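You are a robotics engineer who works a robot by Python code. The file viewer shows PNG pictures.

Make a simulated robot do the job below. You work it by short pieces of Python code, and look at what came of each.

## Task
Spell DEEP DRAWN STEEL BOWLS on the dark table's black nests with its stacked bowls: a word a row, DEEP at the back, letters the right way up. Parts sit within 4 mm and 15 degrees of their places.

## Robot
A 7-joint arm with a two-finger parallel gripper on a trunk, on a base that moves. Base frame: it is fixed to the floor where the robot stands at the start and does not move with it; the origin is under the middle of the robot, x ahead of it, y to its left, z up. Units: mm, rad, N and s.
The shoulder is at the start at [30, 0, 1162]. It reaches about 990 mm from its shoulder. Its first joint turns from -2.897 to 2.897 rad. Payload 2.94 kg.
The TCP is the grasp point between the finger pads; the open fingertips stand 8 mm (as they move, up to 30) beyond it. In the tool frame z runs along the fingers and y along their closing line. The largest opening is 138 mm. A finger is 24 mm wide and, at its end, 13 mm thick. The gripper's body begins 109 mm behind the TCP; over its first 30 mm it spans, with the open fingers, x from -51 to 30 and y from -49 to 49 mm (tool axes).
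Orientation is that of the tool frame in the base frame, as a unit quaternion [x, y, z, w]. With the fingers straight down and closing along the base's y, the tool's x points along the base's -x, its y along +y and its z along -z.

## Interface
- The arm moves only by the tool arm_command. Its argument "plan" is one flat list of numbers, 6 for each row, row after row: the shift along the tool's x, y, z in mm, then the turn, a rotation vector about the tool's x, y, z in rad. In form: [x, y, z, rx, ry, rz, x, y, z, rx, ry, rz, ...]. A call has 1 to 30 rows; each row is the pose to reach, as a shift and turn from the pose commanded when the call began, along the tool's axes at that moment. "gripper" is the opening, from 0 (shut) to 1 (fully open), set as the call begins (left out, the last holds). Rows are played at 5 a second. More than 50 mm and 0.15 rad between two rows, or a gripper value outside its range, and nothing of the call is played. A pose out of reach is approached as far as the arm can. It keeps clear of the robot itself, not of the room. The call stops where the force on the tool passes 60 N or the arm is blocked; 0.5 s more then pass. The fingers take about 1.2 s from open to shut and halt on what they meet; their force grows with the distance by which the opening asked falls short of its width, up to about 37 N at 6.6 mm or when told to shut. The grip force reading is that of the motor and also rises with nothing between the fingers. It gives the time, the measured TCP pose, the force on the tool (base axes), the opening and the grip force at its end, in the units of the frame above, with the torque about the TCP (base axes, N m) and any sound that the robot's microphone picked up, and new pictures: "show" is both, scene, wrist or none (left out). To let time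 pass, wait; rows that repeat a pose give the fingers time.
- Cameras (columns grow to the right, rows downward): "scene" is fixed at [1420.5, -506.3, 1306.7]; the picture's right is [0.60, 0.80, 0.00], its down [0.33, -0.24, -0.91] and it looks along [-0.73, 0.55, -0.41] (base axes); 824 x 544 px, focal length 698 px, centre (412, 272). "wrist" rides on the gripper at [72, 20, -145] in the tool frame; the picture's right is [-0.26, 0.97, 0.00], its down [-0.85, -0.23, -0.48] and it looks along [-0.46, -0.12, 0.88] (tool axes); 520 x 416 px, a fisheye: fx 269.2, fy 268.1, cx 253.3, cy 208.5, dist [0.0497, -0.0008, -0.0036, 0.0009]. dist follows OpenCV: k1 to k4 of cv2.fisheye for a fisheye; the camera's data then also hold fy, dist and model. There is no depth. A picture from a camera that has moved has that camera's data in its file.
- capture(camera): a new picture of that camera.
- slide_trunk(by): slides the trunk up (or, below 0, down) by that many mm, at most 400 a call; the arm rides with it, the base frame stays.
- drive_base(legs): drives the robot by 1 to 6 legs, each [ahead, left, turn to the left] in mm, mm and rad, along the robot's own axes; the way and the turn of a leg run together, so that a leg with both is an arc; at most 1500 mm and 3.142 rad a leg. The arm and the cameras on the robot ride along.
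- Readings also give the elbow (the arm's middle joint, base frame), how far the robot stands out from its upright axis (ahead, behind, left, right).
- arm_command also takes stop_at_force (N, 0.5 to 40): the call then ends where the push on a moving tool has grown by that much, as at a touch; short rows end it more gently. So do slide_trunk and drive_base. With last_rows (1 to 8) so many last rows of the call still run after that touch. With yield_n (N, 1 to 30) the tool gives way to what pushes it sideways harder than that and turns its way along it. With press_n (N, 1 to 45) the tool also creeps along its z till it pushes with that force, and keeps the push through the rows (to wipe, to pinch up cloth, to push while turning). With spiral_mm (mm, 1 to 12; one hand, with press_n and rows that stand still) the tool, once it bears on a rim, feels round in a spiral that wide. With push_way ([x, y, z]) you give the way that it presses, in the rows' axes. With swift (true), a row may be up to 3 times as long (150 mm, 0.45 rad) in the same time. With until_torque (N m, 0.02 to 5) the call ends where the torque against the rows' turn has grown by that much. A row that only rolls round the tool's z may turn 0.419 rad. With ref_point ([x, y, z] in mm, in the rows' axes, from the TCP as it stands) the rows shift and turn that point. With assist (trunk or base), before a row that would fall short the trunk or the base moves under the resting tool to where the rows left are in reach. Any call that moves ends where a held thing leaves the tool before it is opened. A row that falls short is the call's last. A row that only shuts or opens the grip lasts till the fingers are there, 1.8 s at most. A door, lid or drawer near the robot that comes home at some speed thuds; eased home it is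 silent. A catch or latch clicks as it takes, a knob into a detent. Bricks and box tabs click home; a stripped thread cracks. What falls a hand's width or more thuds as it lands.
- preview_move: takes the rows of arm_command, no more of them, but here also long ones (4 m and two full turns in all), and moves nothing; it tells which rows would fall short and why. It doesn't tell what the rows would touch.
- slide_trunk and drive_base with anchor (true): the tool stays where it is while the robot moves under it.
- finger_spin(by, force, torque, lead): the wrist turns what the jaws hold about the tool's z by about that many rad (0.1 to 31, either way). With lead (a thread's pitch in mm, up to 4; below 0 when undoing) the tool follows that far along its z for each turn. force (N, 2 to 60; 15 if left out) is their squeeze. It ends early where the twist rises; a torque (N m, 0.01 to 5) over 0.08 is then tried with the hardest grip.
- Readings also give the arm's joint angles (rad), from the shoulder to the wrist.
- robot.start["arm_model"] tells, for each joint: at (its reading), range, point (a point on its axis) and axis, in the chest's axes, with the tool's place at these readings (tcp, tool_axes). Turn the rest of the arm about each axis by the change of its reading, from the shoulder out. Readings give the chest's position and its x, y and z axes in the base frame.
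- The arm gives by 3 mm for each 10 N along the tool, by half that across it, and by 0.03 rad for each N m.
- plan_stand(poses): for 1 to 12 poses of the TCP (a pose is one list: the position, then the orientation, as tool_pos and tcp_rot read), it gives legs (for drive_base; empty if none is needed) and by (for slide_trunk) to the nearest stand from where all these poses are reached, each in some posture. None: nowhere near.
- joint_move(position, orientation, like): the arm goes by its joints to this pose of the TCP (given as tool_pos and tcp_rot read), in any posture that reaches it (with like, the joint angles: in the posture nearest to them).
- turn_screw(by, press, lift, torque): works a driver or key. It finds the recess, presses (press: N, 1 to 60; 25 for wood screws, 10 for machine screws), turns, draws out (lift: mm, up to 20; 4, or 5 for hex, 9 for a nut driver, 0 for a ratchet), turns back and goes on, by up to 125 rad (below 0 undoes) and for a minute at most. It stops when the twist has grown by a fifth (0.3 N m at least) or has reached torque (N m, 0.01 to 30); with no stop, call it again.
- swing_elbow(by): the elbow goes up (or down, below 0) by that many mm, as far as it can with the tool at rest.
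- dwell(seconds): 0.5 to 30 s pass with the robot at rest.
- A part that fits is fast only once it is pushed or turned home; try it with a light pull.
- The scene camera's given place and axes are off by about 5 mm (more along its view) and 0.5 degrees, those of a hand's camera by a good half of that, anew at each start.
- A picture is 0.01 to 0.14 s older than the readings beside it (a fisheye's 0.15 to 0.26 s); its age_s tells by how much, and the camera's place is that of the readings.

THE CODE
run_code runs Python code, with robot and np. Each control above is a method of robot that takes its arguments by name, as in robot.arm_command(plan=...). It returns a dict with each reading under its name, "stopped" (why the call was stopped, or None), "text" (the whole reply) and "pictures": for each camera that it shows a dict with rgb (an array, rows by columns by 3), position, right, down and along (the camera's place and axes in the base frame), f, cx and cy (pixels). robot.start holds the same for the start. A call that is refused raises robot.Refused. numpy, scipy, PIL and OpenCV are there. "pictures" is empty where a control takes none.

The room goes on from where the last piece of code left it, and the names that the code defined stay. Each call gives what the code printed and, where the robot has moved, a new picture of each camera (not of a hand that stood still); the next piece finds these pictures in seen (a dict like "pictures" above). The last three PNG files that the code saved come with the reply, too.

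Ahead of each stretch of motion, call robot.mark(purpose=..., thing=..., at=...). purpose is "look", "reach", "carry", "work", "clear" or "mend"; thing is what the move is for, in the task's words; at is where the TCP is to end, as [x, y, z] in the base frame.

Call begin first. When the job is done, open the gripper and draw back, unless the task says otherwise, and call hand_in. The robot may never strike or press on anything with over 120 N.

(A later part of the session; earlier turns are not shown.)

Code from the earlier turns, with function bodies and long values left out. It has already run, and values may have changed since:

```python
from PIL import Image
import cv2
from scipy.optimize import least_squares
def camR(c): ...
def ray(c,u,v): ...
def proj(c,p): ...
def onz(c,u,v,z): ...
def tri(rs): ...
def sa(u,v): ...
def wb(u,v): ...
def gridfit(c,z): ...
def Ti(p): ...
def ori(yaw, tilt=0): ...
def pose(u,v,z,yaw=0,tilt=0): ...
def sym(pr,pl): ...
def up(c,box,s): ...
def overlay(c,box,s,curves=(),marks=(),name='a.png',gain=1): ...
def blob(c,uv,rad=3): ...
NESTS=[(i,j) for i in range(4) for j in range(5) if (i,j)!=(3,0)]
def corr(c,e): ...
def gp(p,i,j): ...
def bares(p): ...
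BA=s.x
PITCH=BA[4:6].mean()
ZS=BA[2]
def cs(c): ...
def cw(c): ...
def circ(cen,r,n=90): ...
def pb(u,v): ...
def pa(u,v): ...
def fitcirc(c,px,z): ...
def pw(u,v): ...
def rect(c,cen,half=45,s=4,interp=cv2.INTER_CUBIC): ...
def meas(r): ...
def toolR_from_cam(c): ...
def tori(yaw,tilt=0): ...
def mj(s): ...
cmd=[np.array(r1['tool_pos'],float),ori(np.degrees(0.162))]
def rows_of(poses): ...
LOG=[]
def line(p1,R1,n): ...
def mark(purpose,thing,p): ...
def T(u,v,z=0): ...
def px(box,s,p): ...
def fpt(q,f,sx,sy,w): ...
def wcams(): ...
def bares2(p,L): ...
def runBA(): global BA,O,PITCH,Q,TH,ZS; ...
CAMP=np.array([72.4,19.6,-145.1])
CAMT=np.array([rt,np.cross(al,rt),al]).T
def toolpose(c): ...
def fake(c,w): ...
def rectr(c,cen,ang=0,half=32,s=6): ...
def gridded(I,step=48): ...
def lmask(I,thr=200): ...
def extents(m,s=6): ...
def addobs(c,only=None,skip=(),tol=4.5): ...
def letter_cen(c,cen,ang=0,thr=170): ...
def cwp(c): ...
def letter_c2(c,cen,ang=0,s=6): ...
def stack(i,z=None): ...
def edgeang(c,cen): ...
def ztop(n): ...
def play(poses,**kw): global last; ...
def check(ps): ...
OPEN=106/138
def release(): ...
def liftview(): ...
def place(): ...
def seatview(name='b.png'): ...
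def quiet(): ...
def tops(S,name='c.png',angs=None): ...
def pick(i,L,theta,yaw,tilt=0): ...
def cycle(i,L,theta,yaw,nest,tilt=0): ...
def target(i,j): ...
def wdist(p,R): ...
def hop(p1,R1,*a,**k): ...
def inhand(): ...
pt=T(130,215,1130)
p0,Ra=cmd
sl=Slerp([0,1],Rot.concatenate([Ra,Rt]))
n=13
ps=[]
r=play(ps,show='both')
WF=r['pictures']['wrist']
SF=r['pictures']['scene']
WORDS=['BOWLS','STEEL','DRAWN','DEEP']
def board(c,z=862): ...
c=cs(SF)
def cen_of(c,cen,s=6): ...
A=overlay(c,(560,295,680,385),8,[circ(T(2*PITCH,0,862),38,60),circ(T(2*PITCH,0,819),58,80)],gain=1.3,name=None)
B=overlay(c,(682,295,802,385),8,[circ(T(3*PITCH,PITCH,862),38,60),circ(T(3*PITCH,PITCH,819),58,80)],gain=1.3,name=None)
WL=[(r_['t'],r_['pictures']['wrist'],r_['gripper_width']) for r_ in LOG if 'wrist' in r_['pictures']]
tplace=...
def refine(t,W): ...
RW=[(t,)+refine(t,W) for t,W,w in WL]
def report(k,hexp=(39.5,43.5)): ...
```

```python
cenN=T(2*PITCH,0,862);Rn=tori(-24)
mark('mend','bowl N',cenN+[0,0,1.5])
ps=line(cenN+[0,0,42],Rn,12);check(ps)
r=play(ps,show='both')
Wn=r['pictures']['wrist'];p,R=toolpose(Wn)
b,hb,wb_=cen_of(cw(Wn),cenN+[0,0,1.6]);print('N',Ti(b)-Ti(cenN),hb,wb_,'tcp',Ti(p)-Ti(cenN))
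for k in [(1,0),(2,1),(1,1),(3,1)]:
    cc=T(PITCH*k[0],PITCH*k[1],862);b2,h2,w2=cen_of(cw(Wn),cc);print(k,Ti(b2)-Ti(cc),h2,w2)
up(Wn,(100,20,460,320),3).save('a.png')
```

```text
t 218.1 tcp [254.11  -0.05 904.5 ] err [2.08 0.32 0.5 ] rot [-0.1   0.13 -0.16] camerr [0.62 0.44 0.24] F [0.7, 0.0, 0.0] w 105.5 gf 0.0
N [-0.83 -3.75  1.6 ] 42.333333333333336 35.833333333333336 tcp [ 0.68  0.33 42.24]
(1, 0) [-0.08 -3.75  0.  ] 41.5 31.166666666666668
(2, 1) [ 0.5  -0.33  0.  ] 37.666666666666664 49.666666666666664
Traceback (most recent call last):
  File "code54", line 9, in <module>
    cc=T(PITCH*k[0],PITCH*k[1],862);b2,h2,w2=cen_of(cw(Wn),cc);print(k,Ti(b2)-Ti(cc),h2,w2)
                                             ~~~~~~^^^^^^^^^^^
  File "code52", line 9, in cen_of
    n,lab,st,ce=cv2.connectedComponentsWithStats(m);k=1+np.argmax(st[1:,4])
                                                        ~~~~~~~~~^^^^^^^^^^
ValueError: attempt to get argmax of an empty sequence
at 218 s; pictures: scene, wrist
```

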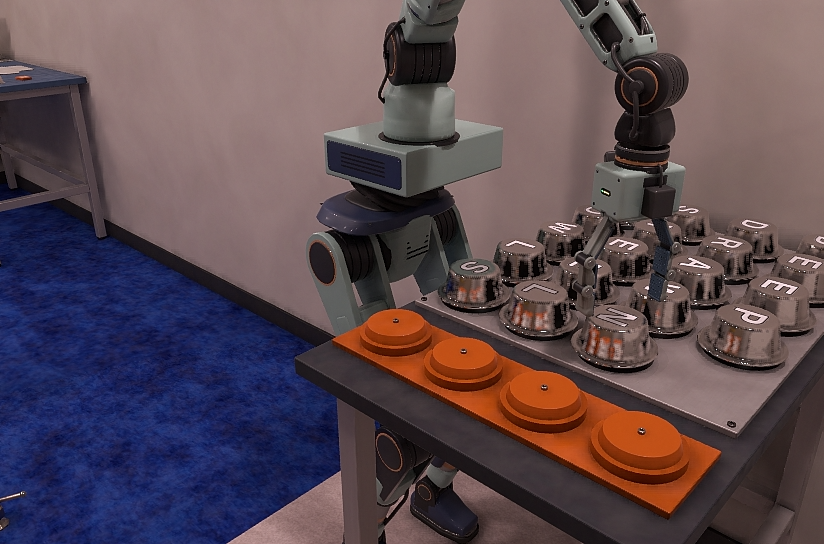

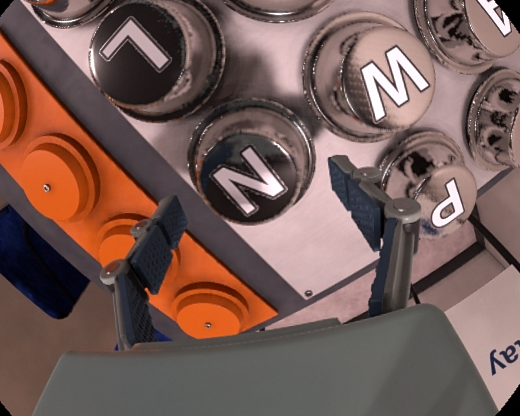

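```python
pn=T(2*PITCH,-0.7,863.8)
r=play(line(pn,Rn,4))
r=play([tuple(cmd)],gripper=85.5/138,show='both')
Wn2=r['pictures']['wrist'];Sn2=r['pictures']['scene']
b,hb,wb_=cen_of(cw(Wn2),cenN+[0,0,.3]);print('N wrist',Ti(b)-Ti(cenN),hb,wb_)
b,hb,wb_=cen_of(cs(Sn2),cenN);print('N scene',Ti(b)-Ti(cenN),hb,wb_)
for k in [(1,0),(2,1)]:
    try:
        cc=T(PITCH*k[0],PITCH*k[1],862);b2,h2,w2=cen_of(cw(Wn2),cc);print(k,Ti(b2)-Ti(cc),h2,w2)
    except Exception as e: pass
overlay(cs(Sn2),(560,295,680,385),8,[circ(T(2*PITCH,0,862),38,60),circ(T(2*PITCH,0,819),58,80)],gain=1.3)
```

```text
t 219.3 tcp [254.07  -3.19 863.  ] err [ 2.46 -2.09 -0.8 ] rot [-0.21  0.14 -0.16] F [-0.6, 0.5, -0.7] w 105.5 gf 0.1
t 220.4 tcp [253.87  -3.15 863.3 ] err [ 2.26 -2.09 -0.5 ] rot [-0.33  0.16 -0.27] camerr [-0.08 -1.39  0.33] F [0.8, 0.0, -0.4] w 90.1 gf 20.9
    ['mean force: [-0.08, 0.07, 0.05]']
N wrist [ 0.08 -2.92  0.3 ] 43.166666666666664 36.166666666666664
N scene [-1.92  0.08  0.  ] 41.166666666666664 35.5
(1, 0) [-4.92 -8.5   0.  ] 48.166666666666664 41.0
(2, 1) [1.42 1.92 0.  ] 38.5 50.833333333333336
at 220 s; pictures: scene, wrist, a.png
```

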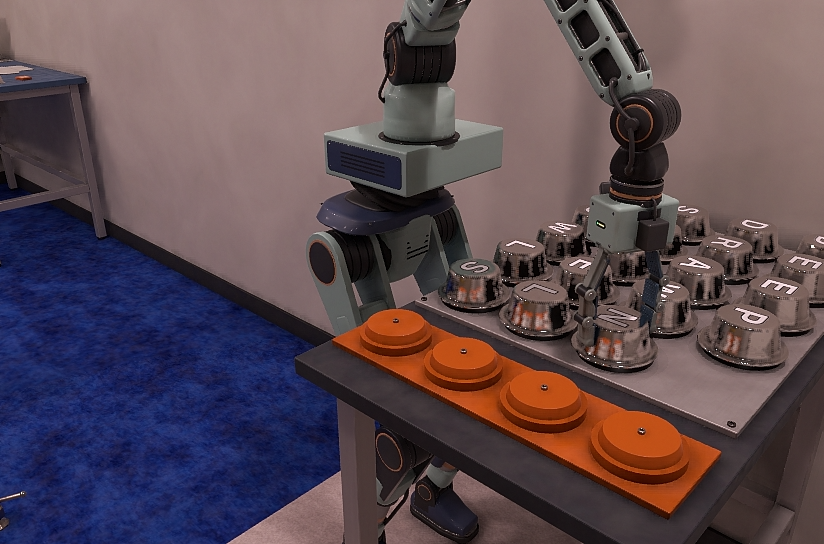

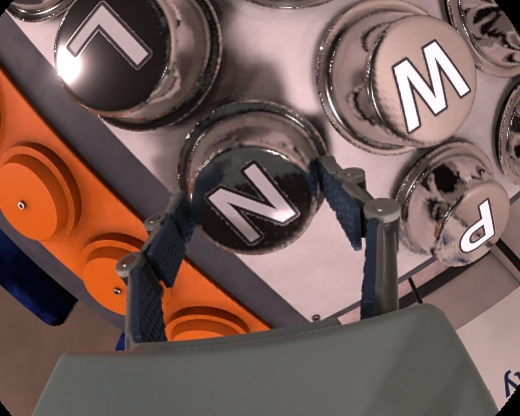

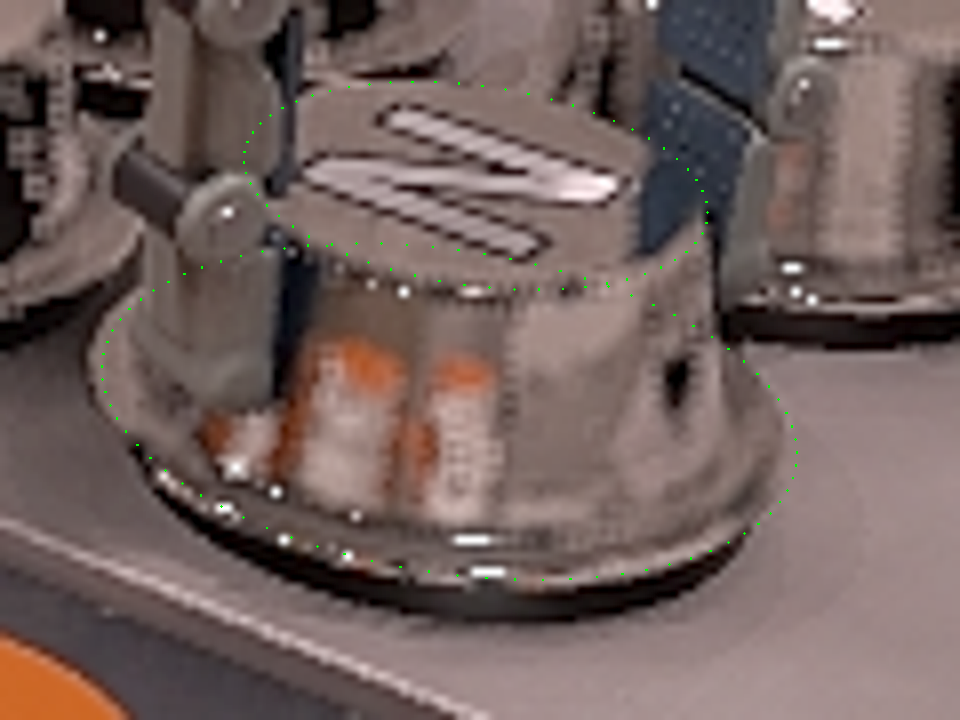

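```python
d=T(0.5,2.2,0)-T(0,0,0)
r=play(line(cmd[0]+d,Rn,2),show='both')
Wn2=r['pictures']['wrist'];Sn2=r['pictures']['scene']
b,hb,wb_=cen_of(cw(Wn2),cenN+[0,0,.3]);print('N wrist',Ti(b)-Ti(cenN),hb,wb_)
b,hb,wb_=cen_of(cs(Sn2),cenN);print('N scene',Ti(b)-Ti(cenN),hb,wb_)
overlay(cs(Sn2),(560,295,680,385),8,[circ(T(2*PITCH,0,862),38,60),circ(T(2*PITCH,0,819),58,80)],gain=1.3)
```

```text
t 221.3 tcp [253.55   1.98 863.1 ] err [ 0.94  0.65 -0.7 ] rot [-0.33  0.16 -0.27] camerr [ 0.04 -0.17 -0.61] F [0.7, 0.4, 0.0] w 90.1 gf 20.9
N wrist [0.42 1.   0.3 ] 42.833333333333336 36.0
N scene [-1.42  3.75  0.  ] 41.5 35.166666666666664
at 221 s; pictures: scene, wrist, a.png
```

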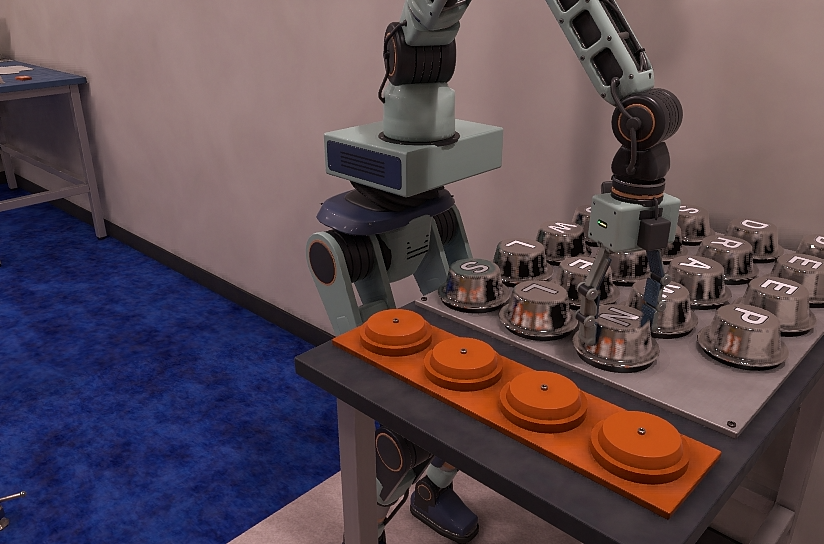

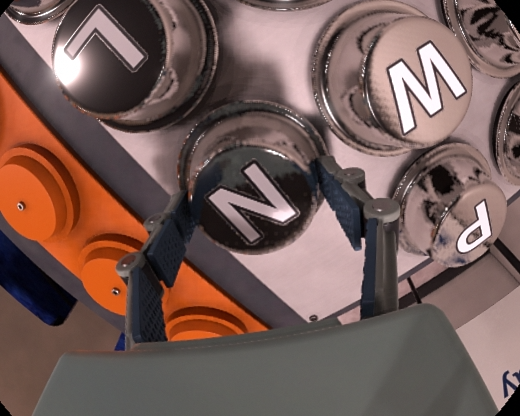

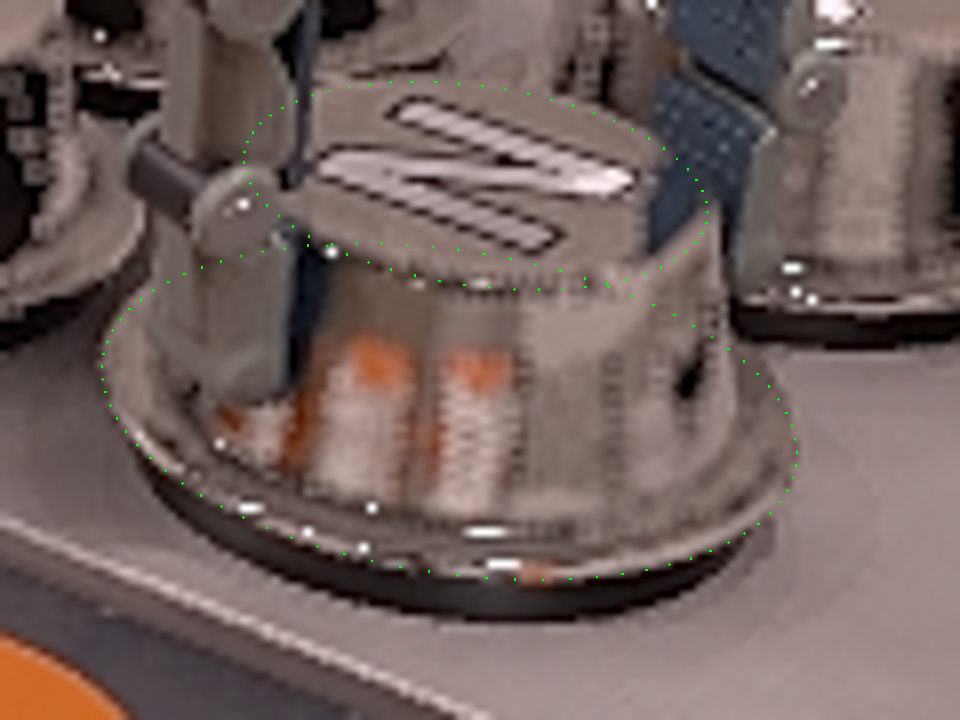

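```python
pt=T(300,150,1100);Rt=Rn
cc=dict(Wn2);cc['position']=pt+Rt.apply(CAMP);cc['right'],cc['down'],cc['along']=(Rt.as_matrix()@CAMT).T
print('far D at',proj(cc,T(3*PITCH,4*PITCH,862)),'N at',proj(cc,cenN))
mark('clear','bowl N',pt)
play([tuple(cmd)],gripper=OPEN)
p0,Ra=cmd;n=12;ps=[]
for k in range(1,n+1):
    s_=mj(k/n);f=mj((s_-0.13)/0.87)
    ps.append((np.r_[(p0+(pt-p0)*f)[:2],p0[2]+(pt[2]-p0[2])*s_],Rt))
check(ps)
r=play(ps,show='both')
WF2=r['pictures']['wrist'];SF2=r['pictures']['scene']
board(cs(SF2)).save('a.png');board(cw(WF2)).save('b.png')
for i in range(4):
    for j in range(5):
        if (i,j)==(3,0): continue
        cen=T(PITCH*i,PITCH*j,862);a,ha,wa=cen_of(cs(SF2),cen)
        try: b,hb,wb_=cen_of(cw(WF2),cen)
        except Exception: b,hb=cen*np.nan,0
        print(WORDS[i][4-j],(i,j),'scene',(Ti(a)-Ti(cen))[:2],round(ha,1),'wrist',(Ti(b)-Ti(cen))[:2],round(hb,1))
```

```text
far D at [461.94  41.7 ] N at [158.76 165.97]
t 221.8 tcp [253.68   1.55 863.4 ] err [ 1.14  0.25 -0.4 ] rot [-0.33  0.16 -0.27] F [-0.1, -0.1, 0.2] w 106.6 gf 0.1
    ['mean force: [0.0, -0.14, -0.21]']
t 224.5 tcp [ 300.    149.89 1100.3 ] err [ 0.02 -0.1   0.3 ] rot [-0.34  0.04 -0.27] camerr [-0.37 -0.3   0.83] F [0.3, -0.1, 0.2] w 106.6 gf 0.1
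S (0, 0) scene [0. 1.] 41.0 wrist [ 2.83 -6.33] 52.3
L (0, 1) scene [-0.92 -0.5 ] 41.5 wrist [  6.08 -10.75] 45.8
W (0, 2) scene [-0.08  1.42] 38.5 wrist [nan nan] 0
O (0, 3) scene [-1.17  2.58] 40.0 wrist [nan nan] 0
B (0, 4) scene [-0.08  1.75] 40.8 wrist [nan nan] 0
L (1, 0) scene [-0.83 -2.42] 41.0 wrist [-2.67 -5.  ] 42.3
E (1, 1) scene [-1.58  0.42] 41.8 wrist [-3.33 -0.42] 42.0
E (1, 2) scene [-0.83  0.08] 41.0 wrist [ 14.   -12.25] 30.0
T (1, 3) scene [ 0.5  -0.58] 41.3 wrist [nan nan] 0
S (1, 4) scene [-0.5   1.33] 40.3 wrist [nan nan] 0
N (2, 0) scene [-1.33  1.92] 41.3 wrist [-1.5  -0.33] 42.7
W (2, 1) scene [-0.42  0.58] 37.5 wrist [-0.67 -0.33] 37.3
A (2, 2) scene [-0.    1.08] 41.3 wrist [-0.08  1.83] 41.8
R (2, 3) scene [-1.08  1.25] 41.2 wrist [-1.08  3.  ] 40.8
D (2, 4) scene [0.   0.83] 41.0 wrist [nan nan] 0
P (3, 1) scene [-0.33 -2.25] 41.0 wrist [-3.58  4.25] 50.8
E (3, 2) scene [-1.42  0.58] 41.5 wrist [-0.33  1.  ] 41.7
E (3, 3) scene [-2.08  0.75] 41.5 wrist [-1.    2.67] 41.0
D (3, 4) scene [-15.25   0.  ] 27.5 wrist [0.42 2.75] 40.8
at 225 s; pictures: scene, wrist, a.png, b.png
```

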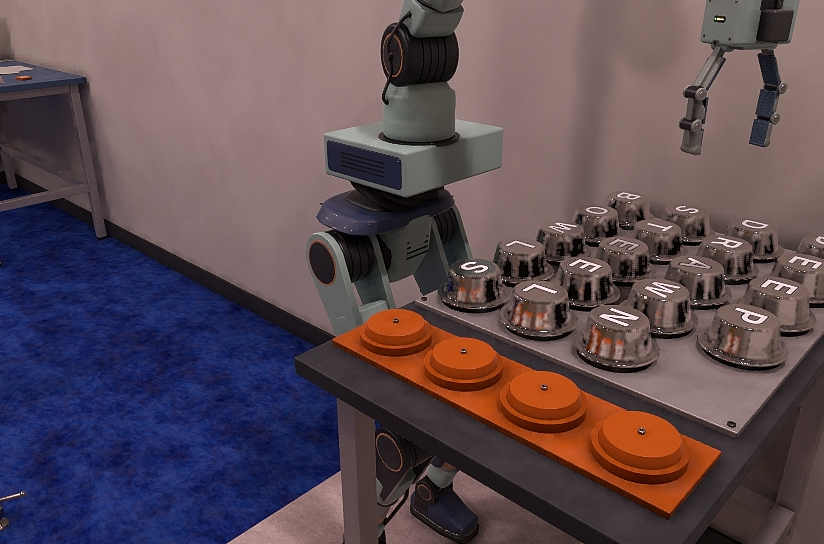

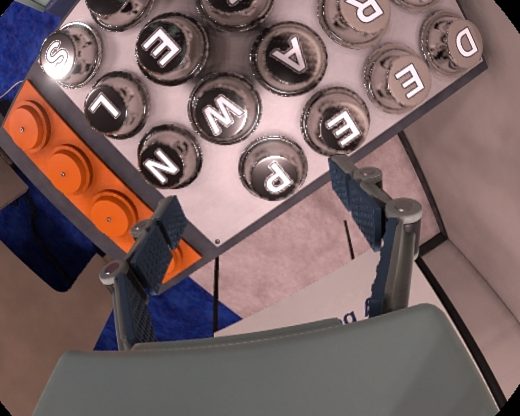

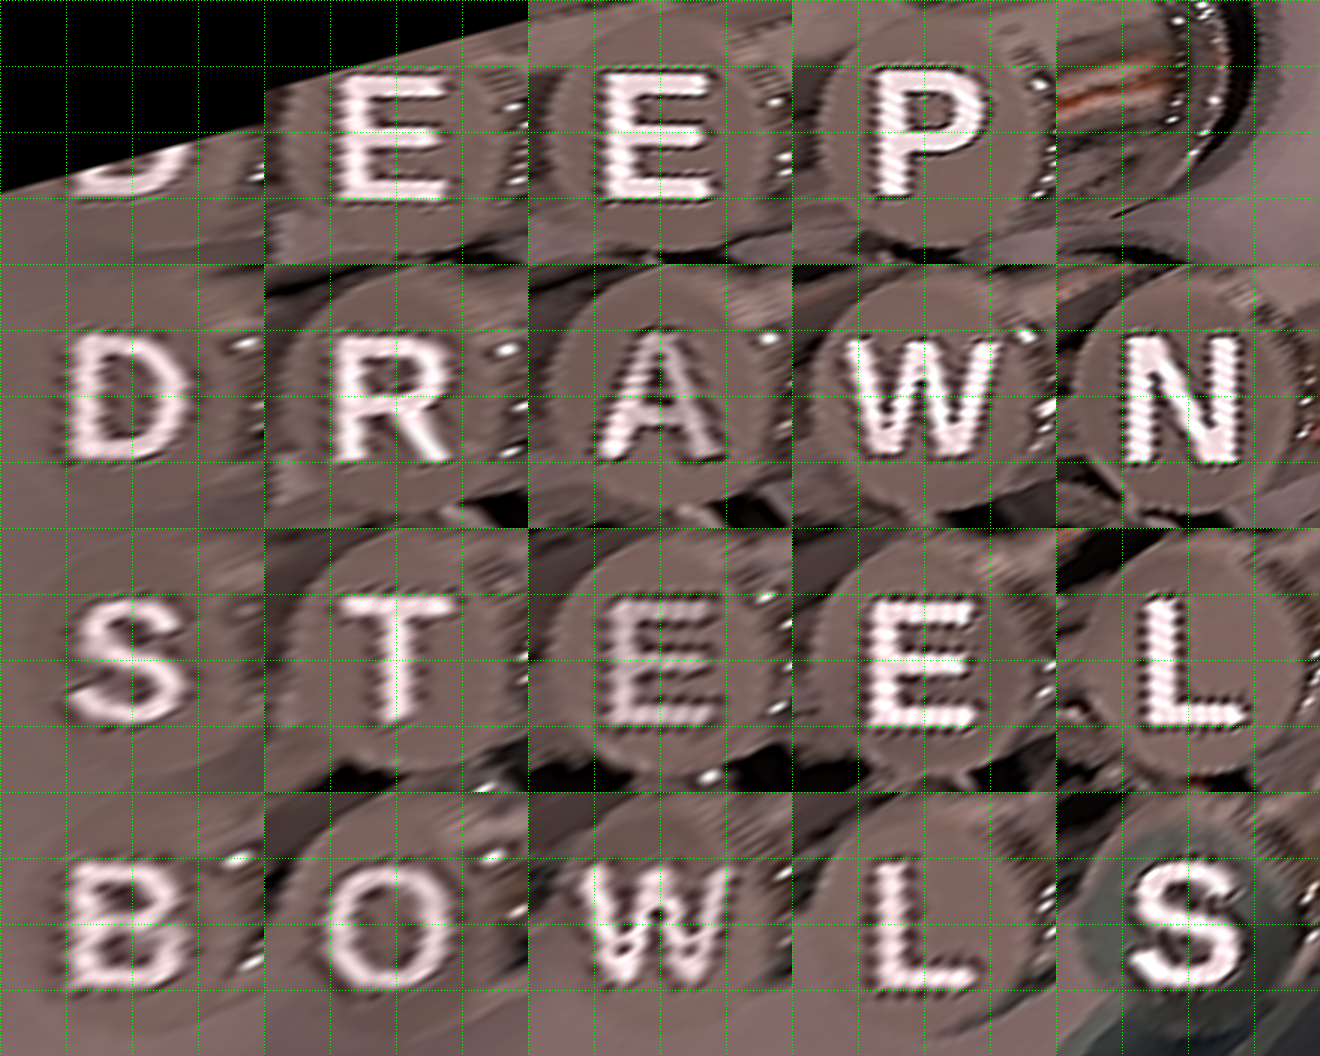

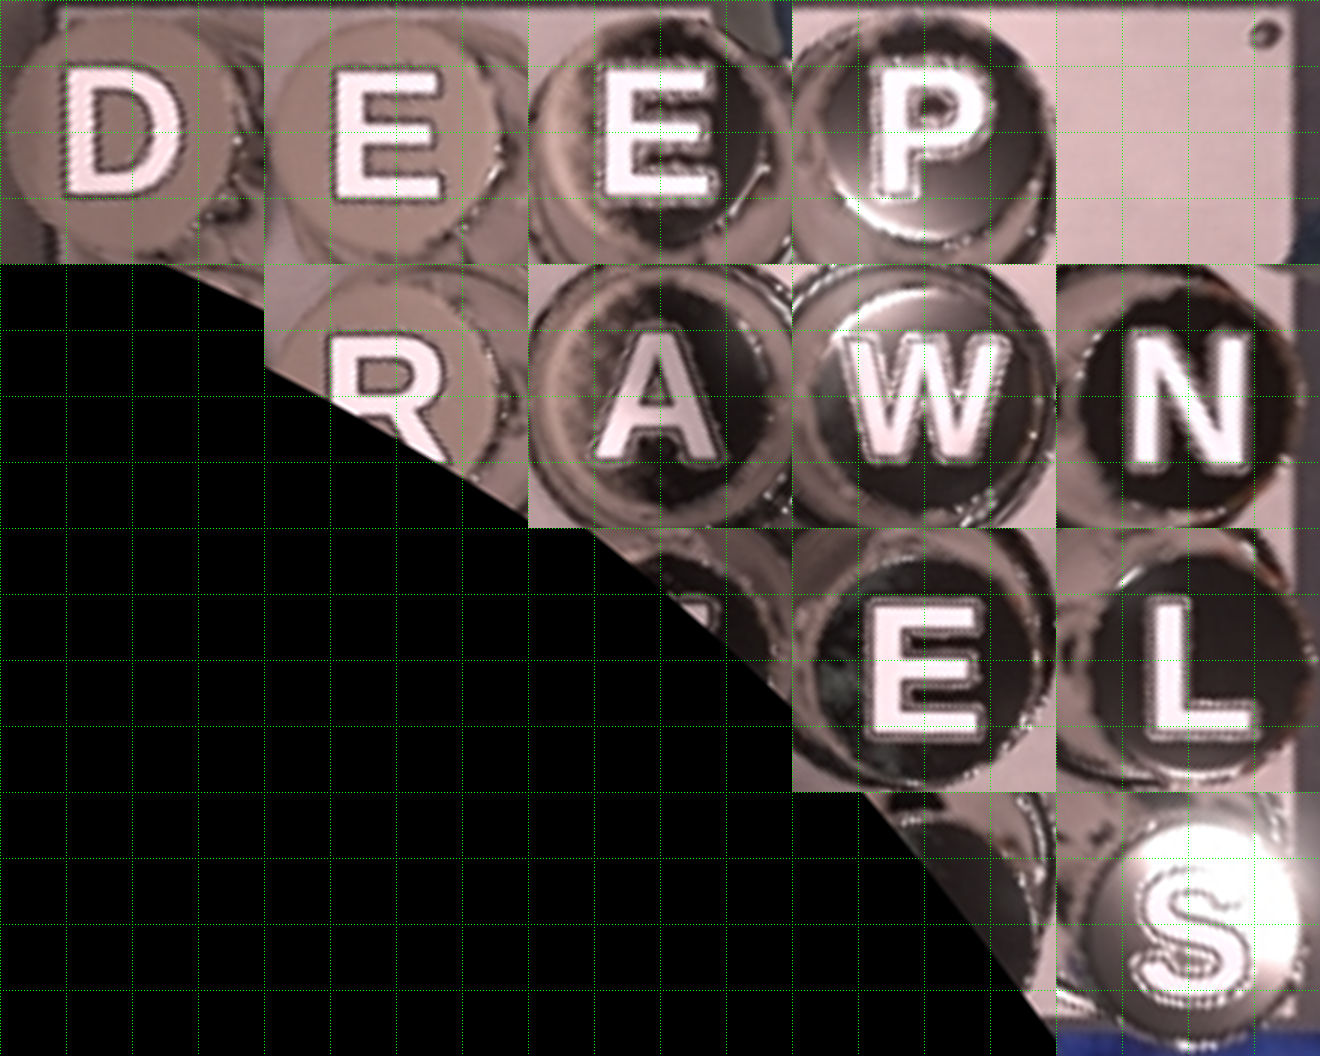

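Request:
hand_in()

```text
Handed in.
```

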